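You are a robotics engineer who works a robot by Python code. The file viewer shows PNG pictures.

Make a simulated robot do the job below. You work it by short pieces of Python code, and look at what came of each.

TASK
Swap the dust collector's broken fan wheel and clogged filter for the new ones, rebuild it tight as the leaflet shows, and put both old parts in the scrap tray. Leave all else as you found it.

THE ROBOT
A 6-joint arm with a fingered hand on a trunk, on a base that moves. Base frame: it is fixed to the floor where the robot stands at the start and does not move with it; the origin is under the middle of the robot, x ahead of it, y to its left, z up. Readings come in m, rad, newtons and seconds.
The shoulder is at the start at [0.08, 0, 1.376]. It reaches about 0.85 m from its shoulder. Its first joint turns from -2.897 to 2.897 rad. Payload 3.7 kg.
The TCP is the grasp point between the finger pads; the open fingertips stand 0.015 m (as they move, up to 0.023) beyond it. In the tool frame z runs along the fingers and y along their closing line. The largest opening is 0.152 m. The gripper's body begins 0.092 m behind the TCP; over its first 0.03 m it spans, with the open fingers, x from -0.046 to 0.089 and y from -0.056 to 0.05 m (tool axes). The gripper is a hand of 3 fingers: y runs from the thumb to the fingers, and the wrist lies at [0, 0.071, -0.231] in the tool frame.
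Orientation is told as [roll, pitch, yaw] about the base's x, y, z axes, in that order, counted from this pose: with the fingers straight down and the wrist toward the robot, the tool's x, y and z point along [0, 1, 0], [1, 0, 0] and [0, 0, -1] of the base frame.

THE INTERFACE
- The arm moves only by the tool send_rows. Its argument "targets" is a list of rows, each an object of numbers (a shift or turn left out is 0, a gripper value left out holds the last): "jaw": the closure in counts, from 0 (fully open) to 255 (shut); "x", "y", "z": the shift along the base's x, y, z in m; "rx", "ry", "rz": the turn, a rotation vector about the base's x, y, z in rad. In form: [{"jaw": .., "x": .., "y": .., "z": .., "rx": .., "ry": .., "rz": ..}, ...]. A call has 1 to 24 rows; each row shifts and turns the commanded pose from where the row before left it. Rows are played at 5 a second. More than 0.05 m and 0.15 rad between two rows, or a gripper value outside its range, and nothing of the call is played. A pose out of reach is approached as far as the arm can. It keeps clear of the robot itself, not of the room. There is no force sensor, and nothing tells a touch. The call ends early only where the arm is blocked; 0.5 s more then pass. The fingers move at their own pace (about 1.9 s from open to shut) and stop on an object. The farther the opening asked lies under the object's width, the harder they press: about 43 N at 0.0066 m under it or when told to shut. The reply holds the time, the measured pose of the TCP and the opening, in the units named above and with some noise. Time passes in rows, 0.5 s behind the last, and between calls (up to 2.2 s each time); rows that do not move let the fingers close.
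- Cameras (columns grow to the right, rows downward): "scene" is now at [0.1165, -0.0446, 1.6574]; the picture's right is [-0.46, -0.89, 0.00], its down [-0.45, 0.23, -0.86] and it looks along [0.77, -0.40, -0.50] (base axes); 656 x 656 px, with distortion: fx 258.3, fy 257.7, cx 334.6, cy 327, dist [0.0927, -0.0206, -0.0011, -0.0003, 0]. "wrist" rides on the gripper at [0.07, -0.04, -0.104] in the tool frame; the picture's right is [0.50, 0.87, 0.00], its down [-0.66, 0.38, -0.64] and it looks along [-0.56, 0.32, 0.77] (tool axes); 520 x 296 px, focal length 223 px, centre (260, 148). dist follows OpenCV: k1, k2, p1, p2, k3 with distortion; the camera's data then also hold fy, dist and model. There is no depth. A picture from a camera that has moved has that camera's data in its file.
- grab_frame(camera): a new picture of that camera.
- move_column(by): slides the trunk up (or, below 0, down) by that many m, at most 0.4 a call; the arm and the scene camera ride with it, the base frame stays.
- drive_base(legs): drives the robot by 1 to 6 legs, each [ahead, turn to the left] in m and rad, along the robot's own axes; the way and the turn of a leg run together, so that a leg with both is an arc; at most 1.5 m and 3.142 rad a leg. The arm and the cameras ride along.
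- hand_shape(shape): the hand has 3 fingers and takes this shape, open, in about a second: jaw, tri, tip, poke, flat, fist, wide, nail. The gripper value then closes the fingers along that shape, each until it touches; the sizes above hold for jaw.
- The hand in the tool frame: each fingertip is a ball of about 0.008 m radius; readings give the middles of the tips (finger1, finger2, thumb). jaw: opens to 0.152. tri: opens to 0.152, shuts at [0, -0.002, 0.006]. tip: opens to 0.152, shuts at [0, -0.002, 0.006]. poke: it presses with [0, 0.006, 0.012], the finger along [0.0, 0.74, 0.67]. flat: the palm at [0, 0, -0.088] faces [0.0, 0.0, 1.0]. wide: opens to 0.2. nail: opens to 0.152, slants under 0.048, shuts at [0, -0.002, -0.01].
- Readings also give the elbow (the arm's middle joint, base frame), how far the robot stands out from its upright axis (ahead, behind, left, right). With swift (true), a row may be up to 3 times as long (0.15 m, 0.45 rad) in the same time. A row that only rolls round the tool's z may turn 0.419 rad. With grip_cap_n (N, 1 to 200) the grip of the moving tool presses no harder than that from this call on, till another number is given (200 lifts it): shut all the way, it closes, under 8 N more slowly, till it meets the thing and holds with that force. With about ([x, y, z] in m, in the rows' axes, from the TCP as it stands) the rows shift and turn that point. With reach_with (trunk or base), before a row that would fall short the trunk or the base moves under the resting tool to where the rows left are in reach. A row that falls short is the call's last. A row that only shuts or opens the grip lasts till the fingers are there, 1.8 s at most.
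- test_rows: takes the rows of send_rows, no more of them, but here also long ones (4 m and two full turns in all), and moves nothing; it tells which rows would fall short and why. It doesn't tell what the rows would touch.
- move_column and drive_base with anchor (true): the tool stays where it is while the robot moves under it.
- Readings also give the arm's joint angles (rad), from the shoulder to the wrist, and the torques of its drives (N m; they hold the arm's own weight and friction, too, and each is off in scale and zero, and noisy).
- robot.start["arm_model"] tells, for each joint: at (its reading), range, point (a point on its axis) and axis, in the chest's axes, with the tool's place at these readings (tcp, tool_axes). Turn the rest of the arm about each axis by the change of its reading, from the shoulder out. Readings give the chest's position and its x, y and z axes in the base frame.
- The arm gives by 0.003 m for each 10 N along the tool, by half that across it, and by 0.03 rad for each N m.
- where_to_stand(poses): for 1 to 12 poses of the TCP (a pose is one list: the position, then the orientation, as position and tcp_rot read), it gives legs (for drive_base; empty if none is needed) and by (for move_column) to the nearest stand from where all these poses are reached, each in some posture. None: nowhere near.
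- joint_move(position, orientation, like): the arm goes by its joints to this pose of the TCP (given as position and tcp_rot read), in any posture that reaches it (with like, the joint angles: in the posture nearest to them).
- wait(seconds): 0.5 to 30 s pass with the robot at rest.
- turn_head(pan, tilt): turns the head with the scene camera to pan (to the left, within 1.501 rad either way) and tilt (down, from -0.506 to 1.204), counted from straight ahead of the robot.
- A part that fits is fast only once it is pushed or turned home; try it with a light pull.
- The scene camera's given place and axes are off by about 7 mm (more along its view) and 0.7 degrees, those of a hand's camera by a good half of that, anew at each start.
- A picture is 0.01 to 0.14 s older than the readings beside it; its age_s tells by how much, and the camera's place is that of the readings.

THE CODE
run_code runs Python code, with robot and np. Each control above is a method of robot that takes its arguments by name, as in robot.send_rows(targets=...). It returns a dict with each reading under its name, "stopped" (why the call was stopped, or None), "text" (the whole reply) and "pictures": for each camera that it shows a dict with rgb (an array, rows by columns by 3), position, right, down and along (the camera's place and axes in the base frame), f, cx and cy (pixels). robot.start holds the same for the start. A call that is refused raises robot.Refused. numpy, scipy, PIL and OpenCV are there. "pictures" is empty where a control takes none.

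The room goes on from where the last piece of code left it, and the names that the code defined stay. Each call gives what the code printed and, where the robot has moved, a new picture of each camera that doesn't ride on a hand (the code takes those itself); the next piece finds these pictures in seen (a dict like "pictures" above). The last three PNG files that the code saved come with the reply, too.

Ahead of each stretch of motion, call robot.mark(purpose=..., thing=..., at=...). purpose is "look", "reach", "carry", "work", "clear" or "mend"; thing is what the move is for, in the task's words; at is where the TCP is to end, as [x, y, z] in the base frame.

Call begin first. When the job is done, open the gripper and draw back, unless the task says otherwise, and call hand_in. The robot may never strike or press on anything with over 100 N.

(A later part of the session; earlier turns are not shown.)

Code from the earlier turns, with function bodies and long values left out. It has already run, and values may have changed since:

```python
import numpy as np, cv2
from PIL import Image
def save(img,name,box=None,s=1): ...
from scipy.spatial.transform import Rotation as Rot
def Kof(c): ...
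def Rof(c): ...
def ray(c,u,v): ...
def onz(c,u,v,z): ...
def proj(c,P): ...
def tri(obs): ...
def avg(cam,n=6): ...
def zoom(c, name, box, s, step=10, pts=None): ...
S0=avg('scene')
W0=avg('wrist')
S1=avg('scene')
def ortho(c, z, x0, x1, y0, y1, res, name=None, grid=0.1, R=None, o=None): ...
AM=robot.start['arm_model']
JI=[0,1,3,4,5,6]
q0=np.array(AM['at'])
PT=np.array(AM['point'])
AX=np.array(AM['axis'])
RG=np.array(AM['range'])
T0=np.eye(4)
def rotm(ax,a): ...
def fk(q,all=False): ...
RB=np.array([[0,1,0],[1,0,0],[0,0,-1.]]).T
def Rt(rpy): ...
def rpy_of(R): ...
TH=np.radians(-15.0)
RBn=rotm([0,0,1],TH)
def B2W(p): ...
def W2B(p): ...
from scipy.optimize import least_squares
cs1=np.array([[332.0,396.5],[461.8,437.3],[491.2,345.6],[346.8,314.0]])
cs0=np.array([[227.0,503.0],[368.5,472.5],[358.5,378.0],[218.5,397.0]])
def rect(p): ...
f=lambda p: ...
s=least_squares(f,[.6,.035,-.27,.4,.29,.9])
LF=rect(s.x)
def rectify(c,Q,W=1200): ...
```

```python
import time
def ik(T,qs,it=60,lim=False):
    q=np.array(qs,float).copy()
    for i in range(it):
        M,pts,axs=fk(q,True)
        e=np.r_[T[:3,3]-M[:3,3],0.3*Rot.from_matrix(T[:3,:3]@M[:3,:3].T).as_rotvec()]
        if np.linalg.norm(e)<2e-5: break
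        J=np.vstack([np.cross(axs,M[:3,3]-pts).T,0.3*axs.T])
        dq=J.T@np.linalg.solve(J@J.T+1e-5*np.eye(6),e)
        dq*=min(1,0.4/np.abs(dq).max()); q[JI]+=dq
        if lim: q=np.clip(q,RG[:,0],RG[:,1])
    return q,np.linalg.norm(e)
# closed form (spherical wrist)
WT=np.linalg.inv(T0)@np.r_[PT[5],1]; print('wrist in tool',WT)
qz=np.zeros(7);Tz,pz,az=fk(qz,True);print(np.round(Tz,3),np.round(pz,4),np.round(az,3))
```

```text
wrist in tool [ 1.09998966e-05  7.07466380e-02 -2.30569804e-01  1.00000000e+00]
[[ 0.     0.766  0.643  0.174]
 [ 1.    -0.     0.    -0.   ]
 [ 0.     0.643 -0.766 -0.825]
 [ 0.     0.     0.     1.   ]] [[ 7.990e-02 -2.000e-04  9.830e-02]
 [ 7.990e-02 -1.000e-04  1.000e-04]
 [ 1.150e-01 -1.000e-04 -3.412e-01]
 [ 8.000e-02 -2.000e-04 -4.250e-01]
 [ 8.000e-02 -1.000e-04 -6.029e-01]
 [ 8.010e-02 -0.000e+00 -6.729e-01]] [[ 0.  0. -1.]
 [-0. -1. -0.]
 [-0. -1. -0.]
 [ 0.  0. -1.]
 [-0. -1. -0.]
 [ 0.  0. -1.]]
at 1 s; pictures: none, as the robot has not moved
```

```python
L1=np.hypot(0.0351,0.3413);L2=np.hypot(0.035,0.2617);A1=np.arctan2(0.0351,0.3413);A2=np.arctan2(0.035,0.2617)
WTv=np.array([0,0.07075,-0.23057])
def Rz(a):c,s=np.cos(a),np.sin(a);return np.array([[c,-s,0],[s,c,0],[0,0,1.]])
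def Ry(a):c,s=np.cos(a),np.sin(a);return np.array([[c,0,s],[0,1,0],[-s,0,c]])
def Rx(a):c,s=np.cos(a),np.sin(a);return np.array([[1,0,0],[0,c,-s],[0,s,c]])
wrap=lambda a:(a+np.pi)%(2*np.pi)-np.pi
def ikc(p,R,flip=False):
    # p,R in chest frame -> q (7), wrist distance
    W=p+R@WTv-np.array([0.08,0,0]);az=np.arctan2(W[1],W[0]);r=np.hypot(W[0],W[1]);d=np.hypot(r,W[2])
    dd=min(d,L1+L2-1e-9)
    g=np.arccos((dd*dd-L1*L1-L2*L2)/(2*L1*L2))
    q3=g+A1+A2
    q1=np.arctan2(r,-W[2])-np.arctan2(L2*np.sin(g),L1+L2*np.cos(g))-A1
    Rf=Rz(az)@Ry(-(q1+q3))
    M=Rf.T@R@Tz[:3,:3].T   # = Rz(-q4)Ry(-q5)Rz(-q6)
    b=np.arccos(np.clip(M[2,2],-1,1));a=np.arctan2(M[1,2],M[0,2]);c=np.arctan2(M[2,1],-M[2,0])
    if flip: a,b,c=wrap(a+np.pi),-b,wrap(c+np.pi)
    return np.array([-az,q1,0,q3,-a,-b,-c]),d
def okq(q,d,m=0.02,dmax=0.6055): return d<=dmax and all(RG[j,0]+m<=q[j]<=RG[j,1]-m for j in JI)
print(ikc(np.array(AM['tcp']),T0[:3,:3]))
def armpts(p,R,chest,hd=0,flip=False):
    Rc=Rz(hd);q,d=ikc(Rc.T@(p-chest),Rc.T@R,flip)
    az=-q[0];Ra=Rc@Rz(az);S=chest+Rc@[0.08,0,0]
    E=S+Ra@Ry(-q[1])@[0.0351,0,-0.3413];E2=E+Ra@Ry(-q[1]-q[3])@[-0.035,0,0];W=p+R@WTv
    return q,d,S,E,E2,W
LT0=np.array([0.725,0.19,1.107]);LT1=np.array([0.7155,-0.22,1.107])
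def segd(a,b,c,d):
    t=np.linspace(0,1,40)[:,None];P=a+(b-a)*t;e=d-c
    s=np.clip((P-c)@e/(e@e),0,1)[:,None];return np.linalg.norm(P-c-s*e,axis=1).min()
def ranges(p,chest,lean=np.eye(3),hd=0,flip=False):
    out=[];cur=None
    for y in range(0,720,2):
        R=Rz(np.radians(y))@lean@RB
        q,d,S,E,E2,W=armpts(np.array(p),R,np.array(chest),hd,flip)
        ok=okq(q,d)
        if ok:
            cl=min(segd(E2,W,LT0,LT1),segd(E,W,LT0,LT1),segd(W,W+0.1*R@[0,-.6446,.7645],LT0,LT1))
            if cur is None: cur=[y,y,cl]
            cur[1]=y;cur[2]=min(cur[2],cl)
        elif cur: out.append(cur);cur=None
    return [(a,b,round(c,3)) for a,b,c in out if 0<a<=360]
for nm,p in [('FL',(0.987,0.169,0.965)),('FR',(0.987,0.0,0.965)),('NL',(0.815,0.169,0.965)),('NR',(0.815,0.0,0.965)),('hub',(0.9,0.085,0.91))]:
    for cz in [1.2,1.28,1.377,1.478]:
        print(nm,cz,ranges(p,(0.256,0.085,cz)),'flip',ranges(p,(0.256,0.085,cz),flip=True))
```

```text
(array([-0.50973353,  1.18766171,  0.        ,  0.43659189,  0.40400408,
       -2.2186022 ,  0.6564463 ]), np.float64(0.6041140754605371))
FL 1.2 [(146, 178, np.float64(0.001)), (196, 228, np.float64(0.001))] flip []
FL 1.28 [(154, 178, np.float64(0.04)), (196, 222, np.float64(0.039))] flip []
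FL 1.377 [] flip []
FL 1.478 [] flip []
FR 1.2 [(132, 162, np.float64(0.002)), (182, 214, np.float64(0.002))] flip []
FR 1.28 [(140, 164, np.float64(0.039)), (182, 206, np.float64(0.04))] flip []
FR 1.377 [] flip []
FR 1.478 [] flip []
NL 1.2 [(162, 174, np.float64(0.022)), (206, 218, np.float64(0.012))] flip []
NL 1.28 [(124, 176, np.float64(0.031)), (202, 256, np.float64(0.013))] flip []
NL 1.377 [(98, 180, np.float64(0.053)), (200, 282, np.float64(0.042))] flip []
NL 1.478 [(60, 182, np.float64(0.072)), (198, 320, np.float64(0.074))] flip []
NR 1.2 [(142, 154, np.float64(0.01)), (186, 198, np.float64(0.018))] flip []
NR 1.28 [(104, 156, np.float64(0.013)), (182, 236, np.float64(0.024))] flip []
NR 1.377 [(78, 160, np.float64(0.042)), (180, 262, np.float64(0.048))] flip []
NR 1.478 [(40, 162, np.float64(0.076)), (178, 300, np.float64(0.075))] flip []
hub 1.2 [(88, 168, np.float64(0.017)), (192, 272, np.float64(0.018))] flip []
hub 1.28 [(74, 170, np.float64(0.001)), (190, 286, np.float64(0.001))] flip []
hub 1.377 [(100, 172, np.float64(0.012)), (188, 260, np.float64(0.012))] flip []
hub 1.478 [(152, 174, np.float64(0.061)), (186, 208, np.float64(0.061))] flip [(152, 166, np.float64(0.063)), (194, 208, np.float64(0.063))]
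at 1 s; pictures: none, as the robot has not moved
```

```python
T,pts,axs=fk(q0,True);pw=pts+np.array([0.0005,0.0002,1.3771])
print(pw)
zoom(S1,'a.png',(160,270,320,500),5,10,pts=proj(S1,pw[2:]))
zoom(S0,'b.png',(0,410,180,656),4.5,10,pts=proj(S0,pw[2:]))
def ranges2(p,chest,lean,cmin,flip=False,ys=range(0,362,3)):
    out=[];cur=None;pq=None
    for y in ys:
        R=Rz(np.radians(y))@lean@RB
        q,d,S,E,E2,W=armpts(np.array(p),R,np.array(chest),0,flip)
        ok=okq(q,d)
        if ok:
            cl=min(segd(E2,W,LT0,LT1),segd(E,W,LT0,LT1),segd(W,W+0.1*R@[0,-.6446,.7645],LT0,LT1))
            ok=cl>=cmin
        if ok and cur is not None and np.abs(q-pq).max()>1: out.append(cur);cur=None
        if ok:
            if cur is None: cur=[y,y,cl]
            cur[1]=y;cur[2]=min(cur[2],cl);pq=q
        elif cur: out.append(cur);cur=None
    if cur: out.append(cur)
    return [(a,b,round(float(c),3)) for a,b,c in out]
t=time.time()
for al in [0,8,15,22]:
    res=[]
    for be in (range(0,360,30) if al else [0]):
        lean=rotm([np.cos(np.radians(be)),np.sin(np.radians(be)),0],np.radians(al))
        for cz in np.arange(1.26,1.48,0.02):
            for a,b,c in ranges2((0.987,0.169,0.968),(0.256,0.1,cz),lean,0.06,ys=range(60,300,3)): res.append((b-a,be,round(cz,2),a,b,c))
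    res.sort(reverse=True);print(al,res[:5])
print(time.time()-t)
```

```text
[[8.0400e-02 0.0000e+00 1.4754e+00]
 [8.0400e-02 1.0000e-04 1.3772e+00]
 [3.7810e-01 1.6660e-01 1.3401e+00]
 [4.4500e-01 2.0390e-01 1.2913e+00]
 [5.9800e-01 2.8950e-01 1.2611e+00]
 [5.5290e-01 2.8950e-01 1.2076e+00]]
0 [(18, 0, np.float64(1.32), 195, 213, 0.065), (18, 0, np.float64(1.32), 159, 177, 0.065), (9, 0, np.float64(1.34), 195, 204, 0.082), (9, 0, np.float64(1.34), 168, 177, 0.082), (9, 0, np.float64(1.3), 210, 219, 0.061)]
8 [(42, 180, np.float64(1.34), 135, 177, 0.066), (42, 150, np.float64(1.36), 135, 177, 0.062), (42, 30, np.float64(1.36), 195, 237, 0.062), (42, 0, np.float64(1.34), 195, 237, 0.066), (36, 330, np.float64(1.3), 195, 231, 0.068)]
15 [(51, 180, np.float64(1.38), 120, 171, 0.074), (51, 0, np.float64(1.38), 201, 252, 0.074), (48, 150, np.float64(1.4), 126, 174, 0.065), (48, 30, np.float64(1.4), 198, 246, 0.065), (39, 330, np.float64(1.32), 219, 258, 0.072)]
22 [(66, 180, np.float64(1.4), 102, 168, 0.066), (66, 0, np.float64(1.4), 204, 270, 0.066), (63, 330, np.float64(1.34), 225, 288, 0.06), (63, 210, np.float64(1.34), 84, 147, 0.06), (48, 330, np.float64(1.36), 234, 282, 0.076)]
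3.726400136947632
at 1 s; pictures: a.png, b.png
```

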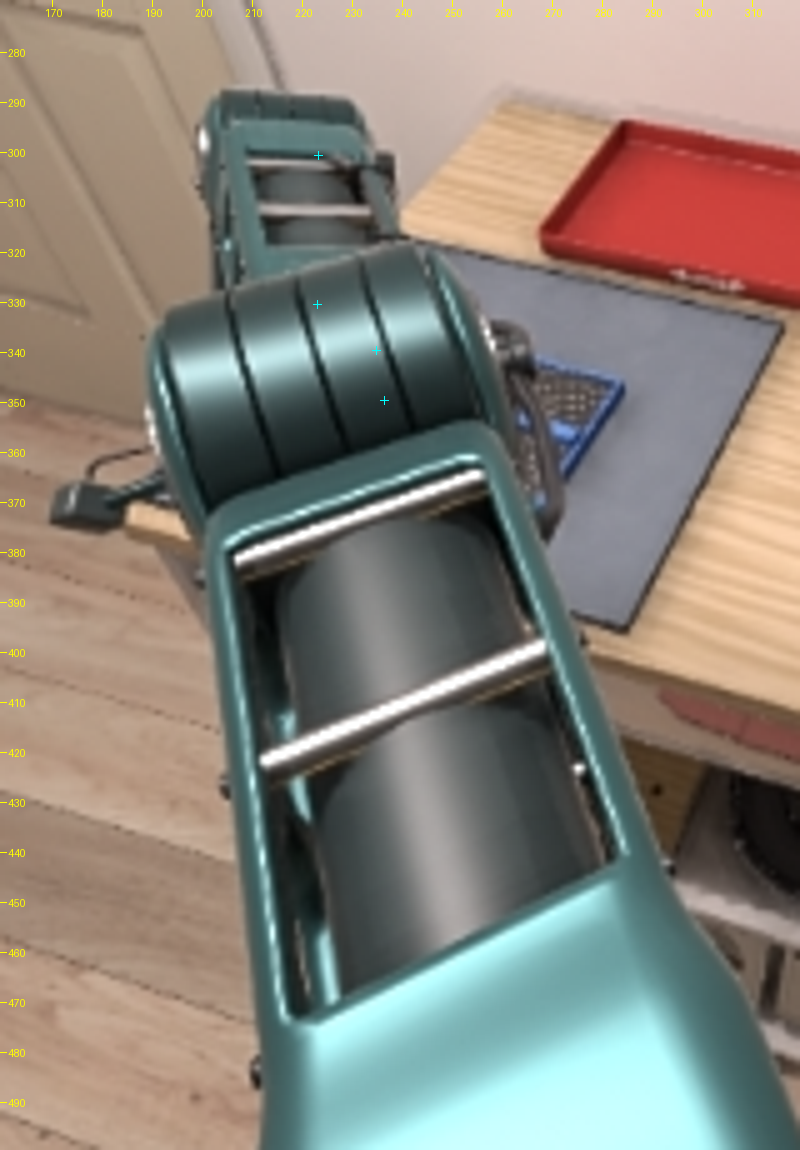

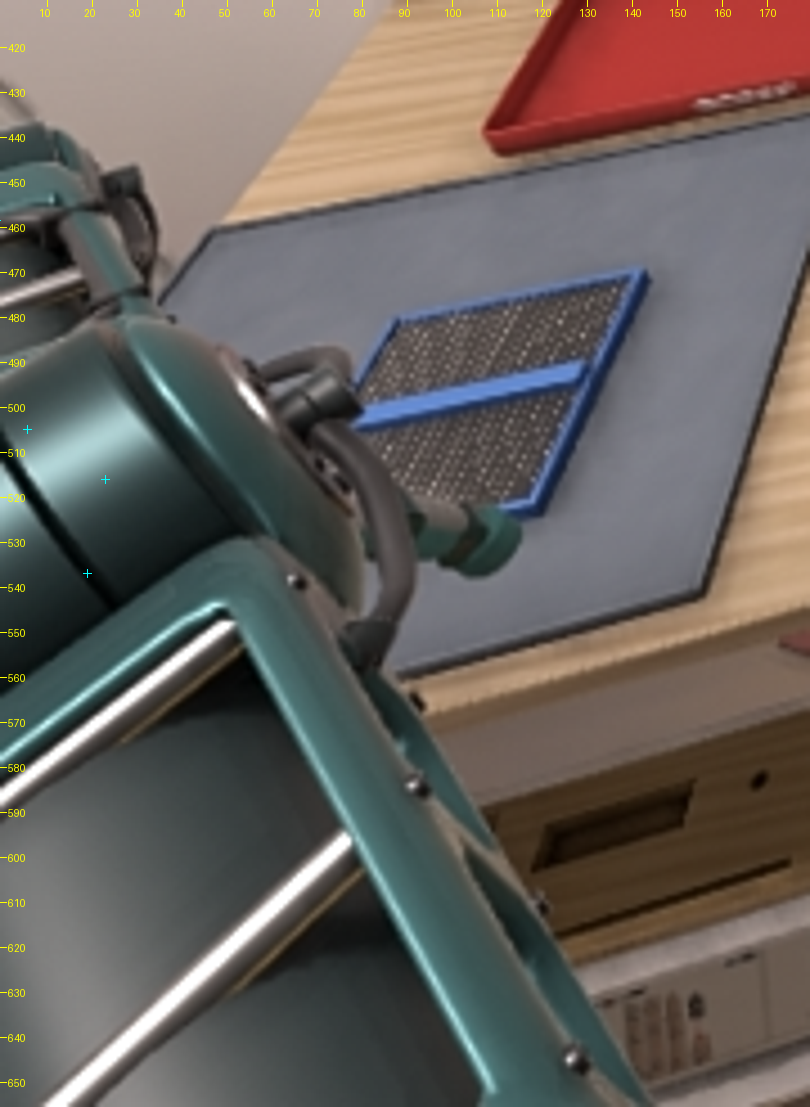

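```python
def uz(c,u,v):
    r=W2B(ray(c,u,v));p=W2B(c['position']);return p,r
for z in [0.0,0.06,0.1,0.3,0.4]:
    im1=ortho(S1,z,0.4,0.8,-0.5,0.4,0.002,R=RBn,o=np.zeros(3))
zoom(S1,'a.png',(290,400,560,560),4,10)
ortho(W0,0.0,0.1,1.0,-0.6,0.6,0.0012,'b.png',grid=0.05,R=RBn,o=np.zeros(3));
ortho(S1,0.0,0.1,1.0,-0.6,0.6,0.0012,'c.png',grid=0.05,R=RBn,o=np.zeros(3));
print(W2B(S1['position']),W2B(W0['position']))
```

```text
[0.1135873  0.03509437 1.6366    ] [0.37599612 0.47220495 1.1331    ]
at 1 s; pictures: a.png, b.png, c.png
```

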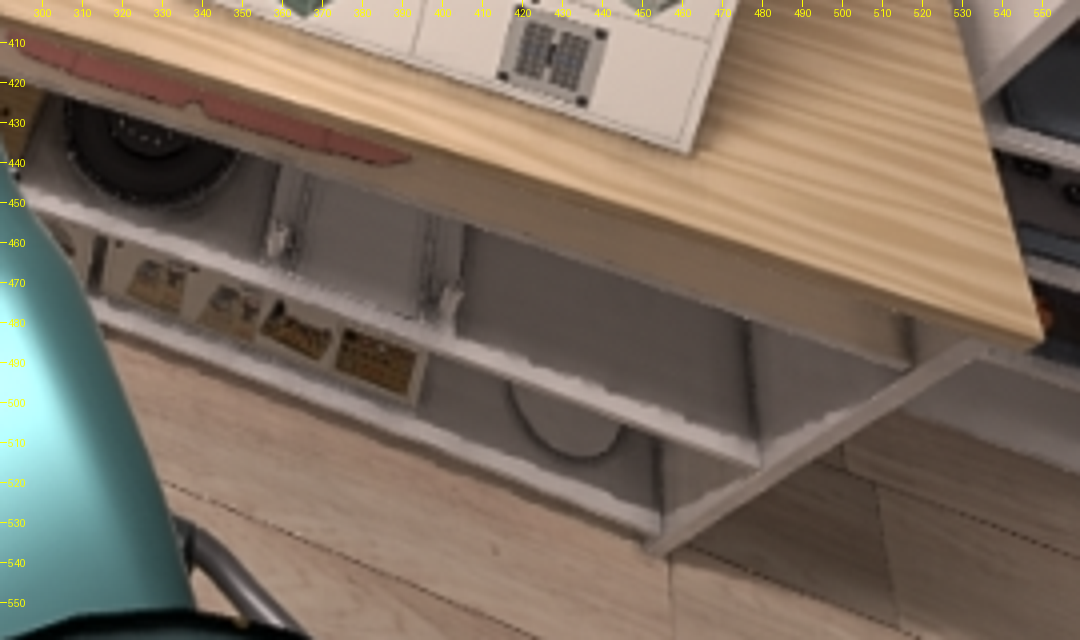

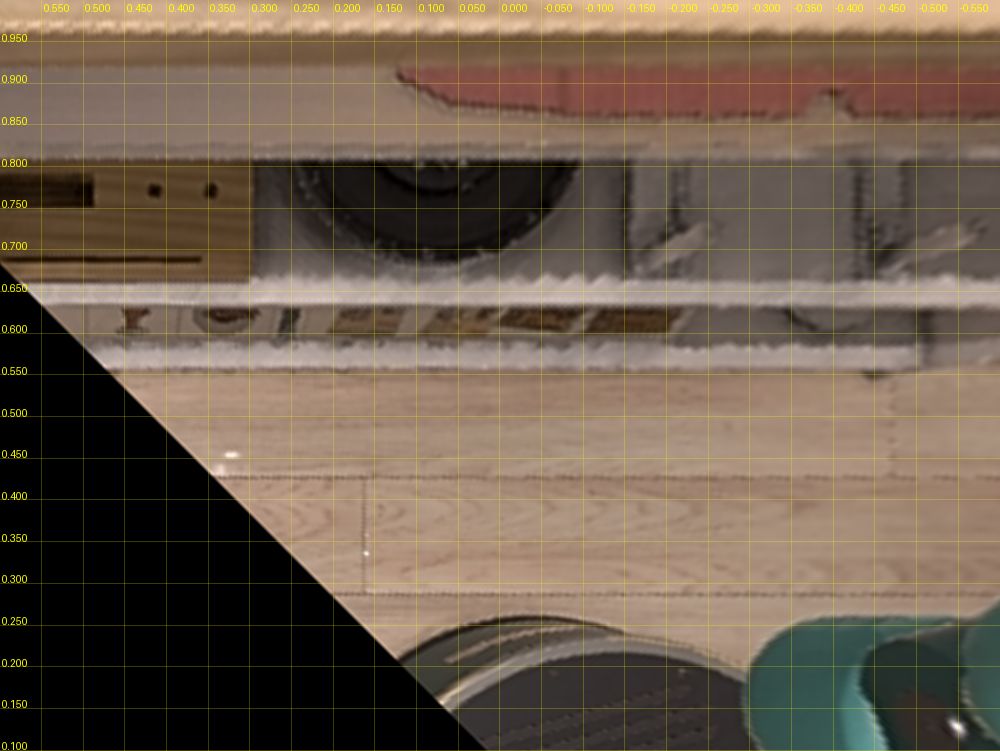

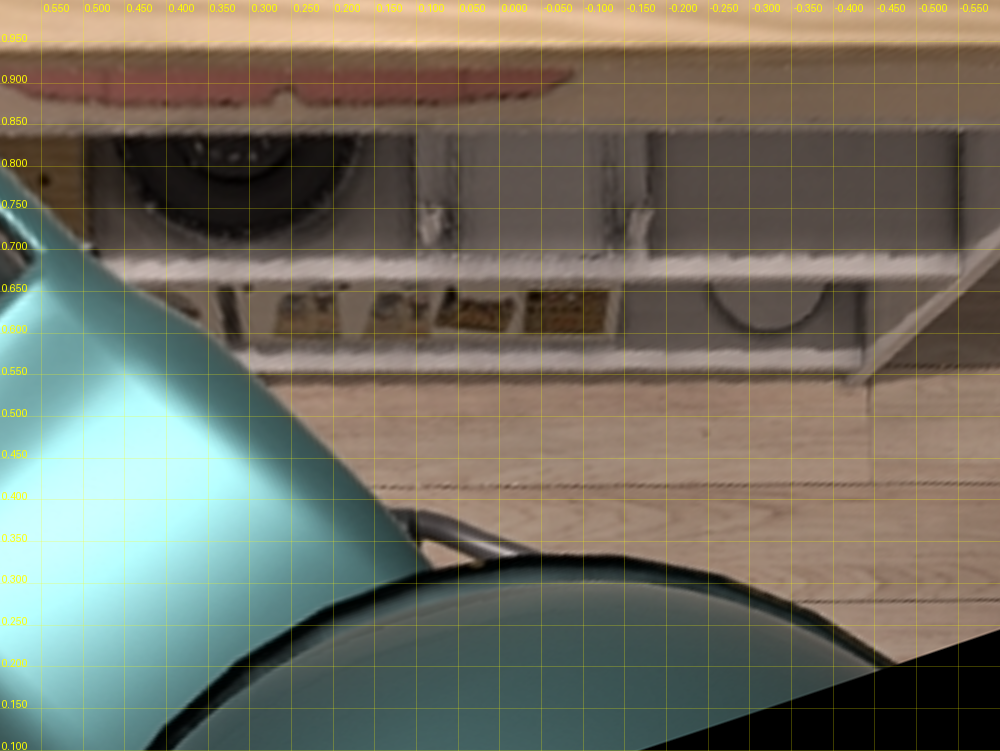

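```python
robot.mark(purpose='reach',thing='dust collector (stand at the bench)',at=[0.798,0.289,1.03])
r=robot.drive_base(legs=[[0.272,0.0]])
print(r['text'])
S2=avg('scene');W1=avg('wrist')
zoom(W1,'a.png',(0,0,520,296),2.2,20)
zoom(S2,'b.png',(220,300,580,620),3,20)
```

```text
t: 3.1
position: [0.798, 0.2942, 1.0283]
tcp_rot: [-0.002, 0.005, 0.007]
finger_gap: 0.1521
shape: jaw
fingertips: [[0.0731, 0.0426, 0.0057], [-0.0726, 0.0422, 0.006], [0.0002, -0.0837, 0.0055]]
joint angles: [-0.51, 1.36, 0.0, 0.042, 0.354, -2.012, 0.56]
joint torques: [-1.84, 17.23, -1.6, 5.4, 0.22, -0.4, 0.03]
elbow: [0.6479, 0.1702, 1.3399]
trunk travel left (down, up): [-0.737, 0.103]
robot x, y, heading: [0.2715, 0.0012, 0.007]
stands out: [0.663, 0.268, 0.385, 0.304]
chest position: [0.2758, 0.0012, 1.3765]
chest axes: [[1.0, 0.0063, -0.0035], [-0.0063, 1.0, -0.0001], [0.0035, 0.0001, 1.0]]
head pan, tilt: [0.049, 0.75]
at 3 s; pictures: scene, a.png, b.png
```

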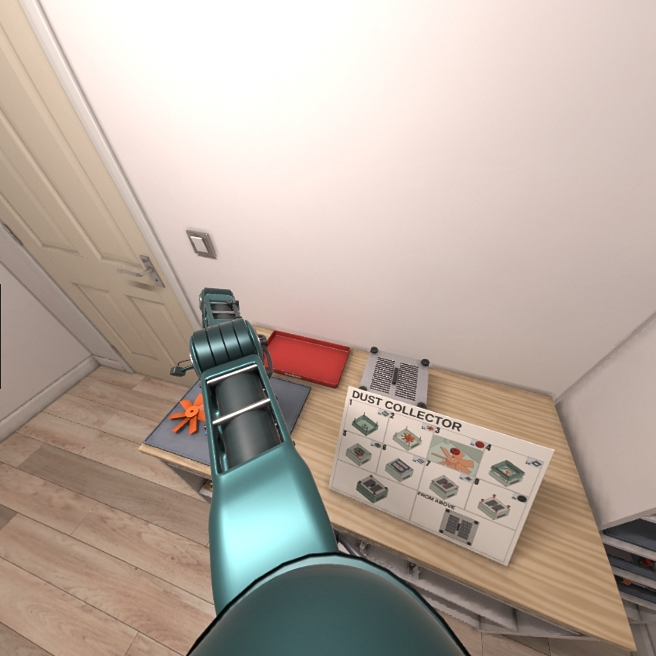

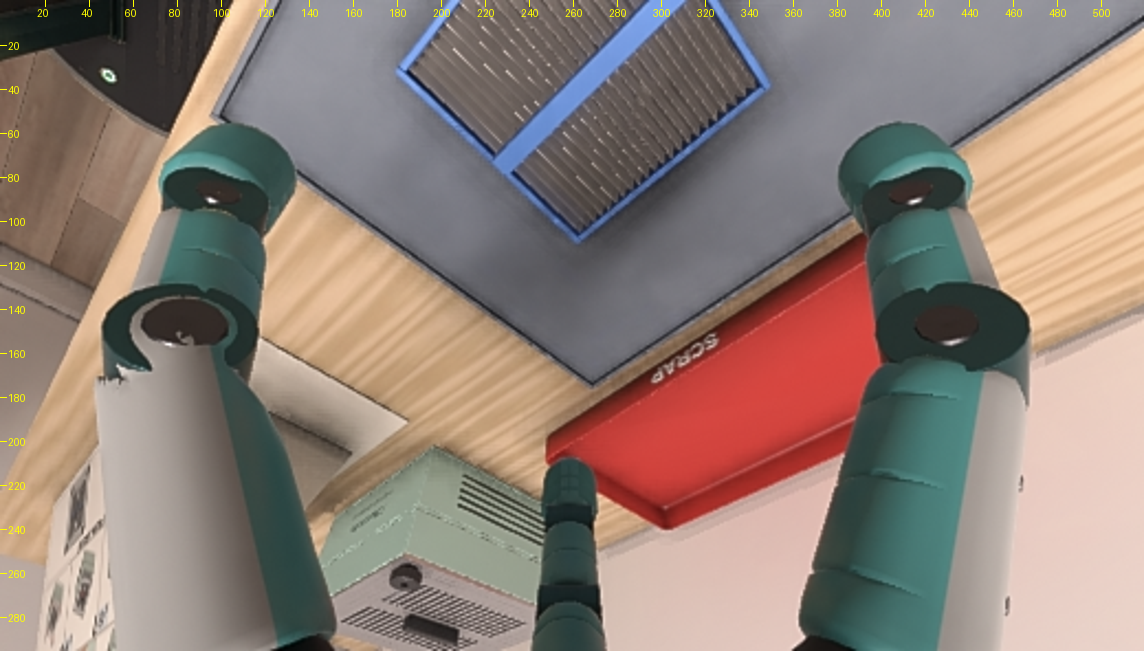

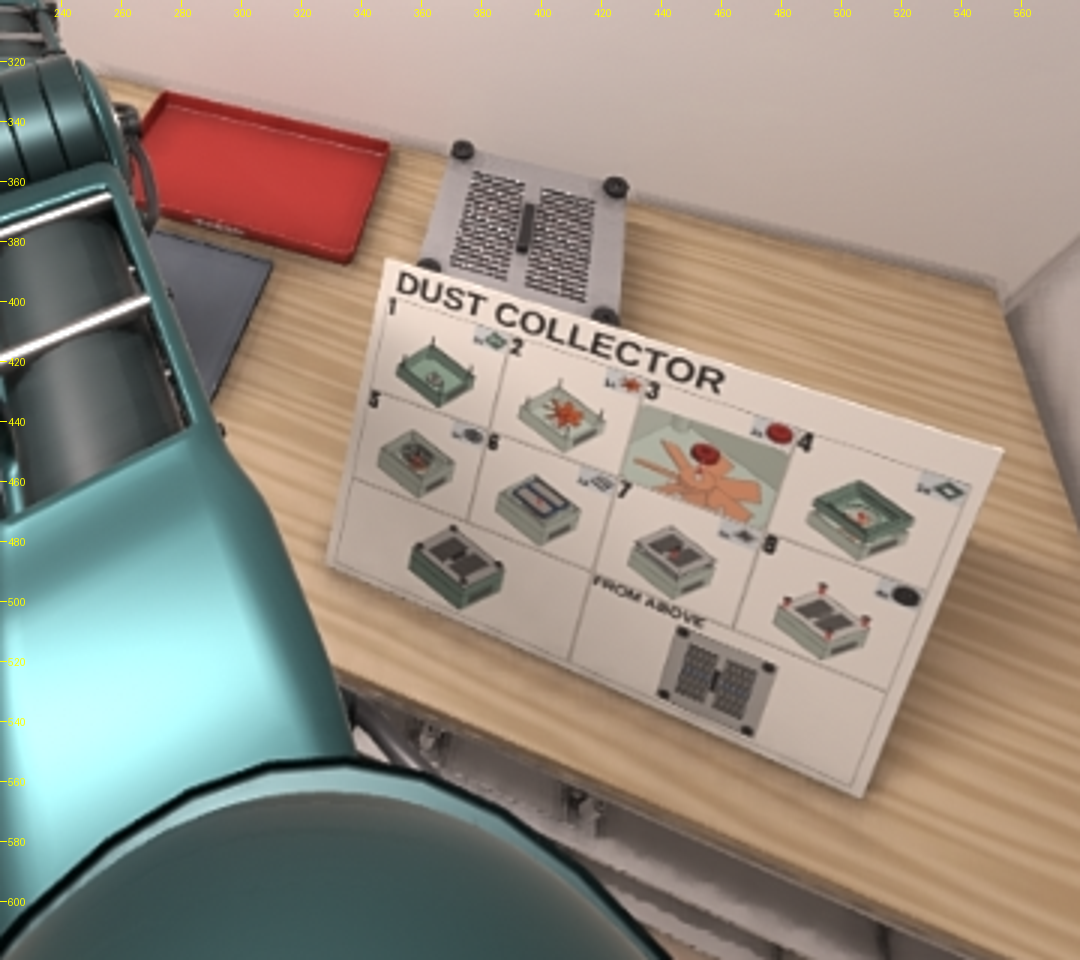

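```python
S2=avg('scene',12)
cs2=np.array([[328.7,487.3],[506.3,565.0],[553.5,449.5],[347.8,385.5]])
f=lambda p:np.r_[(proj(S2,rect(p))-cs2).ravel()]
s=least_squares(f,[.6,.035,-.27,.4,.29,.9]);print(s.x,np.round(s.fun,1));LF2=rect(s.x);print(np.array([W2B(p) for p in LF2]))
Image.fromarray(rectify(S2,LF2,1400)).save('a.png')
zoom(W1,'b.png',(120,150,290,296),7,10)
zoom(S2,'c.png',(345,335,445,420),10,10)
```

```text
[ 0.61131269  0.03416389 -0.2835434   0.40681712  0.2920707   1.05268434] [-0.3 -0.1 -0.1  0.   0.1 -0.1  0.2  0.3]
[[ 0.58164045  0.19121915  0.856     ]
 [ 0.57279531 -0.21550181  0.856     ]
 [ 0.71740644 -0.21864673  1.1097381 ]
 [ 0.72625158  0.18807423  1.1097381 ]]
at 3 s; pictures: a.png, b.png, c.png
```

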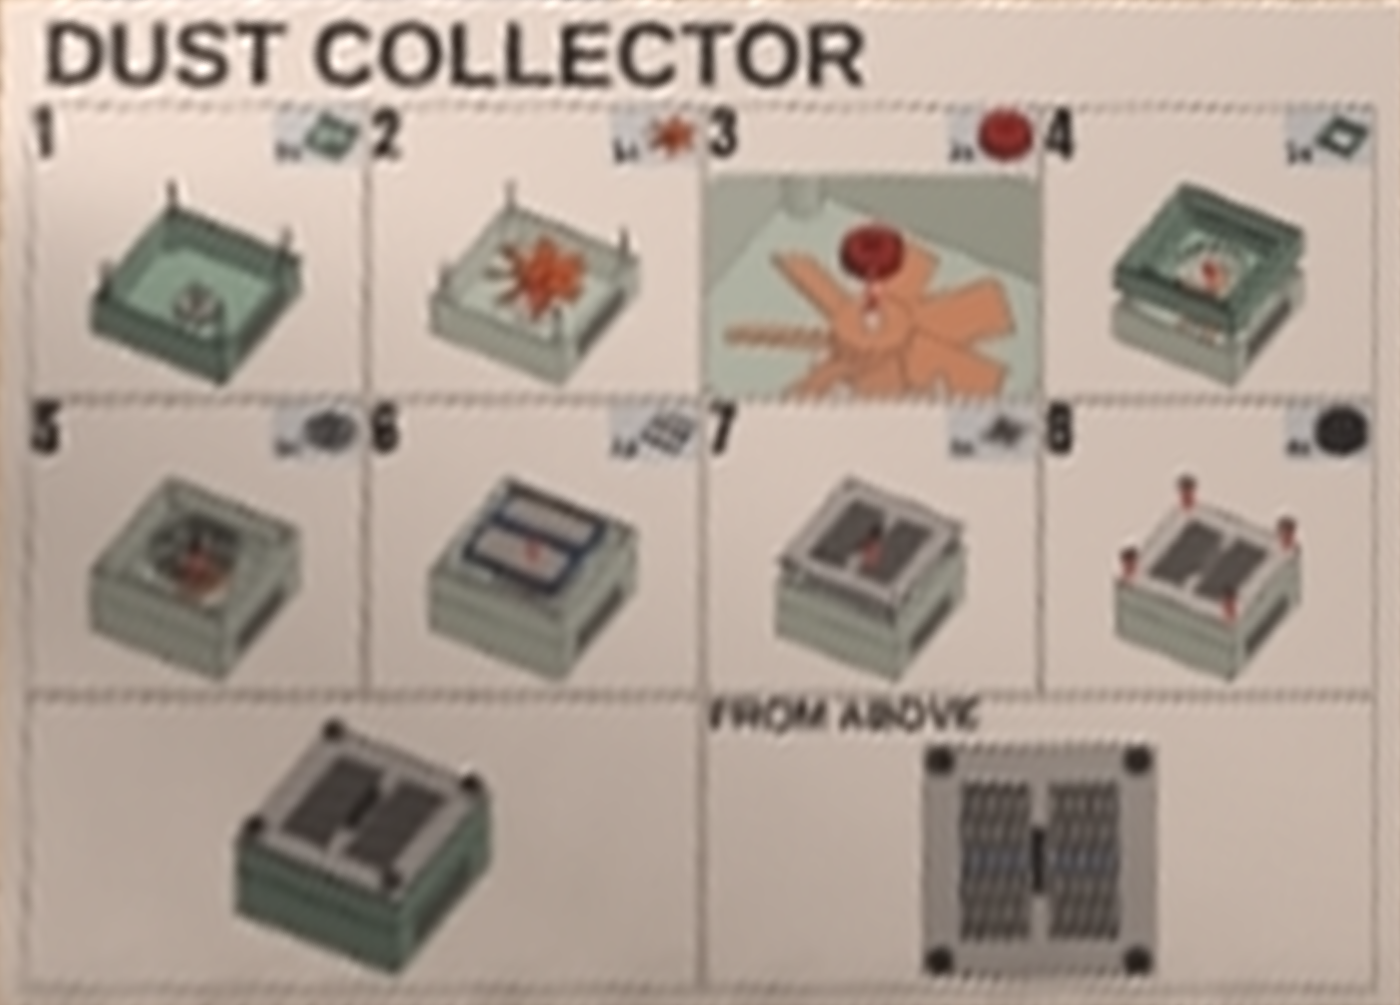

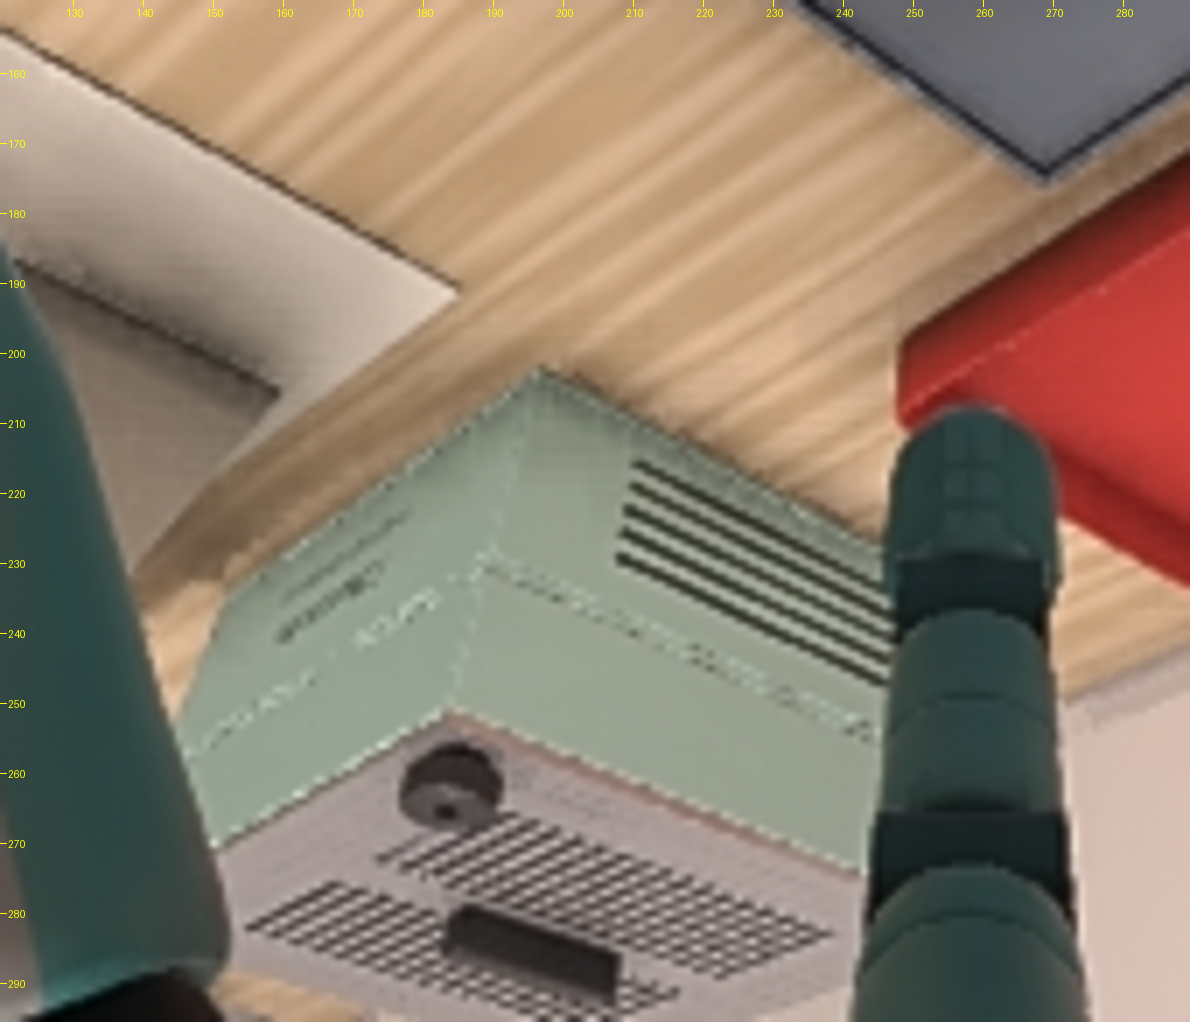

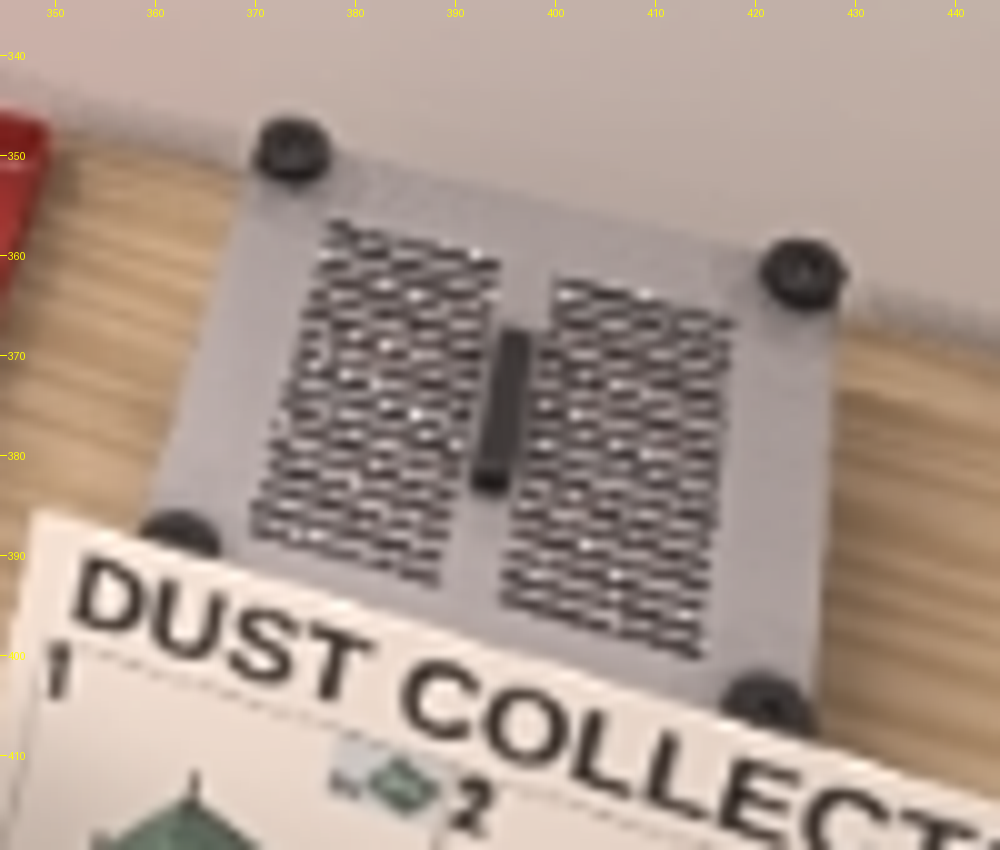

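```python
def tb(obs):
    P,e=tri(obs);print(np.round(W2B(P),4),e);return P
tb([(W0,298,232.7),(W1,196.5,202)])
tb([(W0,305,278),(W1,183.5,250.8)])
tb([(W0,371.5,214),(W1,269,175)])
tb([(W0,292.5,224.3),(W1,185,191.3)])
tb([(W0,277.5,135),(W1,96.5,52)])
tb([(W0,304.7,287.5),(W1,183,265.3)])
tb([(W0,304.7,287.5),(W1,183,265.3),(S2,362.4,389.2)])
tb([(S1,367.6,302),(S2,373.8,349)])
tb([(S1,408.7,309.8),(S2,424.8,361.3)])
for u,v in [(373.8,349),(424.8,361.3),(362.4,389.2),(421.2,405.2)]:
    print(np.round(W2B(onz(S2,u,v,0.972)),4))
ortho(S2,0.858,0.45,1.15,-0.5,0.85,0.0012,'a.png',grid=0.05,R=RBn,o=np.zeros(3));
ortho(W1,0.858,0.45,1.15,-0.1,0.85,0.001,'b.png',grid=0.05,R=RBn,o=np.zeros(3));
```

```text
[0.8305 0.1564 0.8286] [array([0., 0.]), array([-0., -0.])]
[0.8299 0.1589 0.9385] [array([-0. ,  0.2]), array([ 0.1, -0.3])]
[0.8739 0.3368 0.8356] [array([ 0.1, -0.1]), array([-0.1,  0.2])]
[0.7917 0.1699 0.8276] [array([-0.1,  0.4]), array([ 0.1, -0.4])]
[0.5529 0.3348 0.8352] [array([-0.1,  0.1]), array([ 0.1, -0.2])]
[0.8439 0.1444 0.9534] [array([-0.1,  1.5]), array([ 0.5, -1.7])]
[0.8279 0.1633 0.9614] [array([2.9, 1.6]), array([-2.5, -3. ]), array([ 1.1, -0.3])]
[0.9992 0.1689 0.958 ] [array([ 0.5, -0.1]), array([-0.6,  0.1])]
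[ 0.9982 -0.0025  0.9581] [array([ 0.4, -0.1]), array([-0.5,  0.1])]
[0.9872 0.1658 0.972 ]
[ 0.9865 -0.0017  0.972 ]
[0.8189 0.1652 0.972 ]
[ 0.8211 -0.0024  0.972 ]
at 3 s; pictures: a.png, b.png
```

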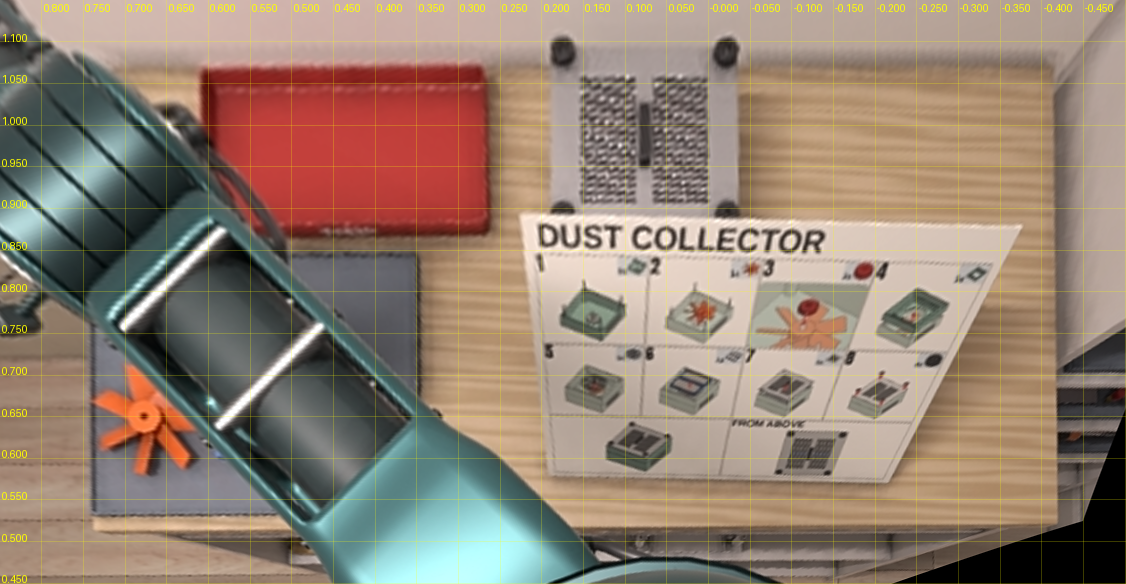

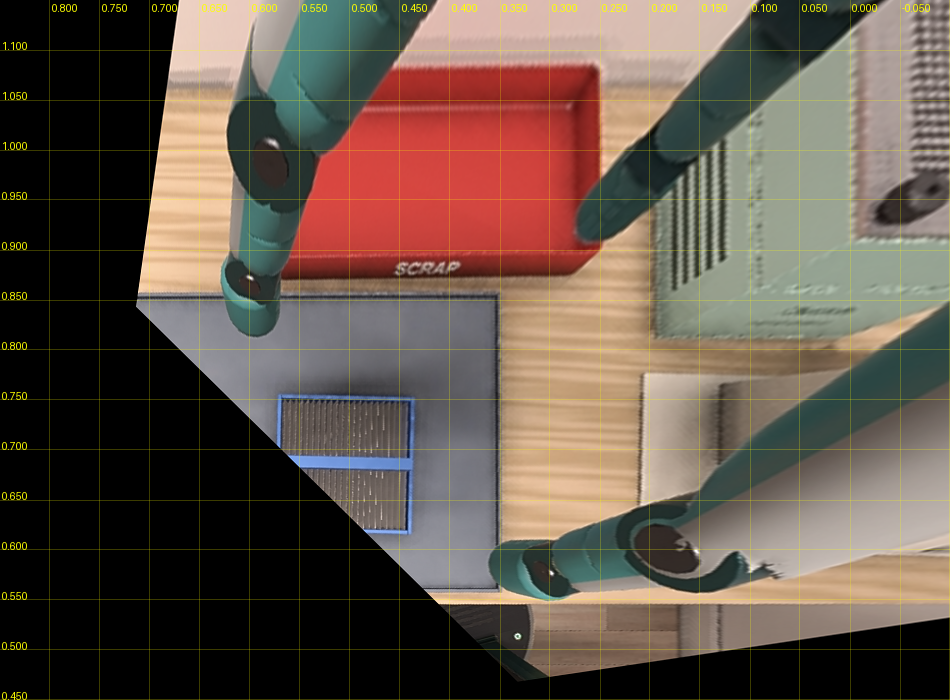

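```python
from PIL import ImageDraw
def montage(items,name,hw=10,s=8,cols=7):
    n=len(items);sz=(2*hw+1)*s;M=Image.new('RGB',(cols*(sz+2),((n+cols-1)//cols)*(sz+2)))
    for i,(lab,c,u,v) in enumerate(items):
        A=np.array([[1/s,0,u-(sz/2-.5)/s],[0,1/s,v-(sz/2-.5)/s]])
        im=cv2.warpAffine(c['rgb'],A,(sz,sz),flags=cv2.INTER_CUBIC|cv2.WARP_INVERSE_MAP)
        I=Image.fromarray(im);d=ImageDraw.Draw(I);h=sz/2
        for a in [(h-12,h,h-3,h),(h+3,h,h+12,h),(h,h-12,h,h-3),(h,h+3,h,h+12)]: d.line(a,fill=(0,255,0))
        d.text((2,2),'%s %.1f,%.1f'%(lab,u,v),fill=(255,255,0))
        M.paste(I,((i%cols)*(sz+2),(i//cols)*(sz+2)))
    M.save(name)
V={'S0':S0,'S1':S1,'S2':S2,'W0':W0,'W1':W1}
OB={
'matFR':{'S0':(155.7,541.5),'S1':(284.7,395.3),'W0':(277.3,135),'W1':(96.3,52.3)},
'matBR':{'S0':(189.3,433),'S1':(316,333),'S2':(310,387.3),'W0':(372,214.3),'W1':(269,175.3)},
'lfBL':{'S0':(227,503),'S1':(332,396.5),'S2':(328.7,487.3),'W0':(236,188.7)},
'lfBase':{'W0':(292.5,224.3),'W1':(185,191.3)},
'lfBR':{'S0':(368.5,472.5),'S1':(461.8,437.3),'S2':(506.3,565)},
'lfTR':{'S0':(358.5,378),'S1':(491.2,345.6),'S2':(553.5,449.5)},
'lfTL':{'S0':(218.5,397),'S1':(346.8,314),'S2':(347.8,385.5)},
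'trBR':{'S0':(223,384.3),'S1':(347.8,305),'S2':(349.3,346.5),'W1':(302,240)},
'trFR':{'W0':(346,240.5),'W1':(248,210)},
'fiFR':{'S0':(118,523),'W0':(352.5,125.5),'W1':(179.5,32)},
'fiBR':{'S0':(142.5,469),'S1':(284,345.5),'W1':(262,110)},
'colB':{'W0':(298,232.7),'W1':(196.5,202)},
'colT':{'W0':(305,278),'W1':(183.5,250.8)},
'nFL':{'S0':(243.5,373.7),'S1':(367.6,301.8),'S2':(373.8,349)},
'nFR':{'S0':(286.7,367.7),'S1':(408.7,309.6),'S2':(424.8,361.3)},
}
montage([(k+' '+vn,V[vn],*uv) for k in OB for vn,uv in OB[k].items()],'a.png')
```

```text
at 3 s; pictures: a.png
```

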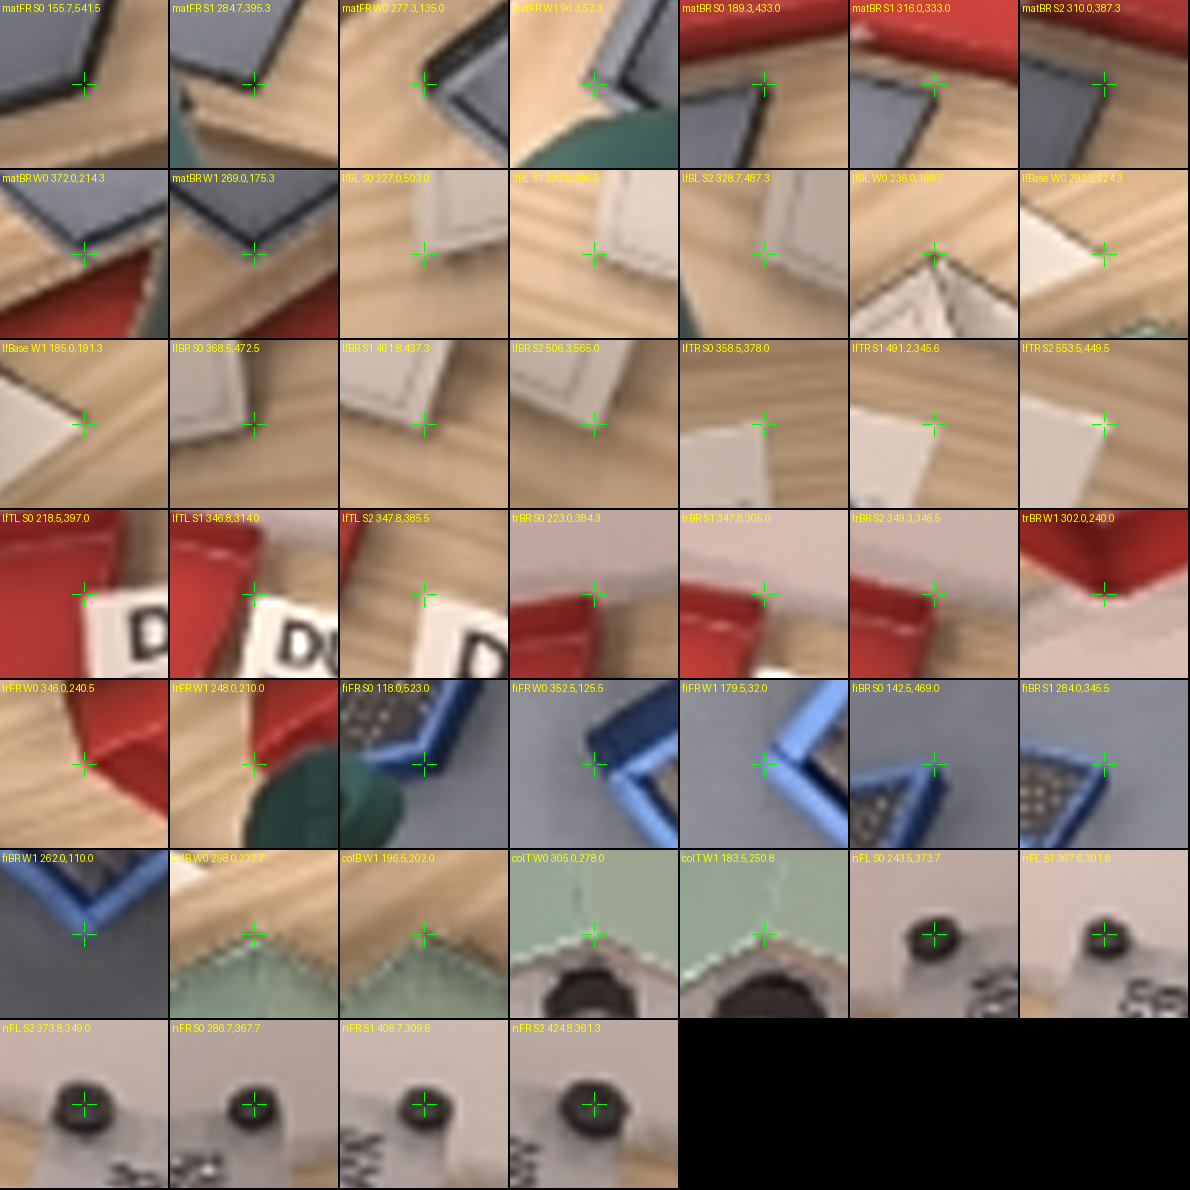

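```python
OB['fiFR']={'S0':(118,523.3),'W0':(353.8,126.3),'W1':(179.5,32)}
OB['matFR']={'S0':(155.5,541.5),'S1':(284.7,395.3),'W0':(277.5,135.2),'W1':(96.0,52.3)}
OB['lfBR']['S0']=(367.8,472.8)
CAL={'S':np.zeros(6),'W':np.zeros(6)}
def cal(c,d=None):
    if d is None: d=CAL['S' if 'dist' in c else 'W']
    R=Rof(c);U,_,Vt=np.linalg.svd(R);R=U@Vt
    o=dict(c);o['position']=np.array(c['position'])+R@d[:3];R2=R@Rot.from_rotvec(d[3:]).as_matrix()
    o['right'],o['down'],o['along']=R2.T;return o
def BA(V,OB,extra=None,verbose=True,sv=(0.0004,0.001)):
    ks=list(OB);vs=sorted({v for k in ks for v in OB[k]})
    P0=np.array([tri([(cal(V[v]),*uv) for v,uv in OB[k].items()])[0] for k in ks])
    def un(x): return x[:6],x[6:12],x[12:12+6*len(vs)].reshape(-1,6),x[12+6*len(vs):].reshape(-1,3)
    def f(x):
        ds,dw,dv,P=un(x);res=[]
        for i,v in enumerate(vs):
            c=cal(V[v],(ds if v[0]=='S' else dw)+dv[i]);idx=[j for j,k in enumerate(ks) if v in OB[k]]
            res.append(((proj(c,P[idx])-np.array([OB[ks[j]][v] for j in idx]))/0.4).ravel())
        res+= [ds/np.array([.007,.007,.01,.012,.012,.012]),dw/np.array([.004,.004,.006,.007,.007,.007]),(dv/np.array([sv[0]]*3+[sv[1]]*3)).ravel()]
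        if extra: res.append(extra(dict(zip(ks,P)),ds,dw))
        return np.concatenate(res)
    x0=np.r_[CAL['S'],CAL['W'],np.zeros(6*len(vs)),P0.ravel()]
    s=least_squares(f,x0,loss='soft_l1',x_scale=0.003,max_nfev=30)
    ds,dw,dv,P=un(s.x);C=np.linalg.inv(s.jac.T@s.jac);sd=np.sqrt(np.diag(C));sds,sdw,_,sP=un(sd)
    if verbose:
        print('S',np.round(ds,4),np.round(sds,4));print('W',np.round(dw,4),np.round(sdw,4))
        for j,k in enumerate(ks):
            print(k,np.round(W2B(P[j]),4),'sd',np.round(sP[j],4),'maxerr %.1f'%max(np.abs(proj(cal(V[v],(ds if v[0]=='S' else dw)+dv[vs.index(v)]),P[j])[0]-uv).max() for v,uv in OB[k].items()))
    return ds,dw,dict(zip(ks,P))
def ex(P,ds,dw): return np.array([P['matFR'][2]-P['matBR'][2],P['colB'][2]-P['lfBase'][2],P['lfBL'][2]-P['lfBR'][2],P['nFL'][2]-P['nFR'][2],P['lfTL'][2]-P['lfTR'][2],P['fiFR'][2]-P['fiBR'][2],P['colB'][0]-P['colT'][0],P['colB'][1]-P['colT'][1],P['lfBL'][2]-P['lfBase'][2]])/0.0015
ds,dw,PP=BA(V,OB,ex,sv=(0.001,0.002))
CAL['S'],CAL['W']=ds,dw
```

```text
S [ 0.0052 -0.0003  0.0051  0.0008  0.0153  0.0045] [0.0046 0.005  0.0054 0.0042 0.005  0.0042]
W [-0.0003 -0.0026 -0.0065 -0.0007  0.     -0.0007] [0.0033 0.0041 0.007  0.0049 0.0048 0.0043]
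matFR [0.5482 0.3387 0.8394] sd [0.0038 0.0049 0.0068] maxerr 0.2
matBR [0.8694 0.341  0.8396] sd [0.0048 0.0057 0.0069] maxerr 0.9
lfBL [0.5958 0.1804 0.833 ] sd [0.0039 0.0051 0.007 ] maxerr 0.5
lfBase [0.7864 0.1751 0.8326] sd [0.0044 0.0059 0.0071] maxerr 0.5
lfBR [ 0.582  -0.2377  0.833 ] sd [0.0041 0.0063 0.0071] maxerr 0.4
lfTR [ 0.73   -0.2413  1.0936] sd [0.0048 0.0065 0.007 ] maxerr 0.2
lfTL [0.7447 0.1777 1.0937] sd [0.0049 0.0051 0.0071] maxerr 0.5
trBR [1.0826 0.2534 0.8574] sd [0.0062 0.0066 0.0073] maxerr 0.2
trFR [0.9027 0.2484 0.857 ] sd [0.0051 0.0063 0.0072] maxerr 0.1
fiFR [0.6111 0.4397 0.8508] sd [0.0039 0.005  0.0067] maxerr 0.5
fiBR [0.7525 0.4363 0.851 ] sd [0.0043 0.0053 0.0068] maxerr 0.4
colB [0.8254 0.1616 0.8329] sd [0.0045 0.006  0.0071] maxerr 0.2
colT [0.8257 0.1625 0.942 ] sd [0.0044 0.0061 0.0069] maxerr 0.3
nFL [1.0102 0.1498 0.9551] sd [0.0085 0.0064 0.0093] maxerr 0.2
nFR [ 1.0079 -0.0219  0.9551] sd [0.0082 0.0072 0.0093] maxerr 0.1
at 3 s; pictures: none, as the robot has not moved
```

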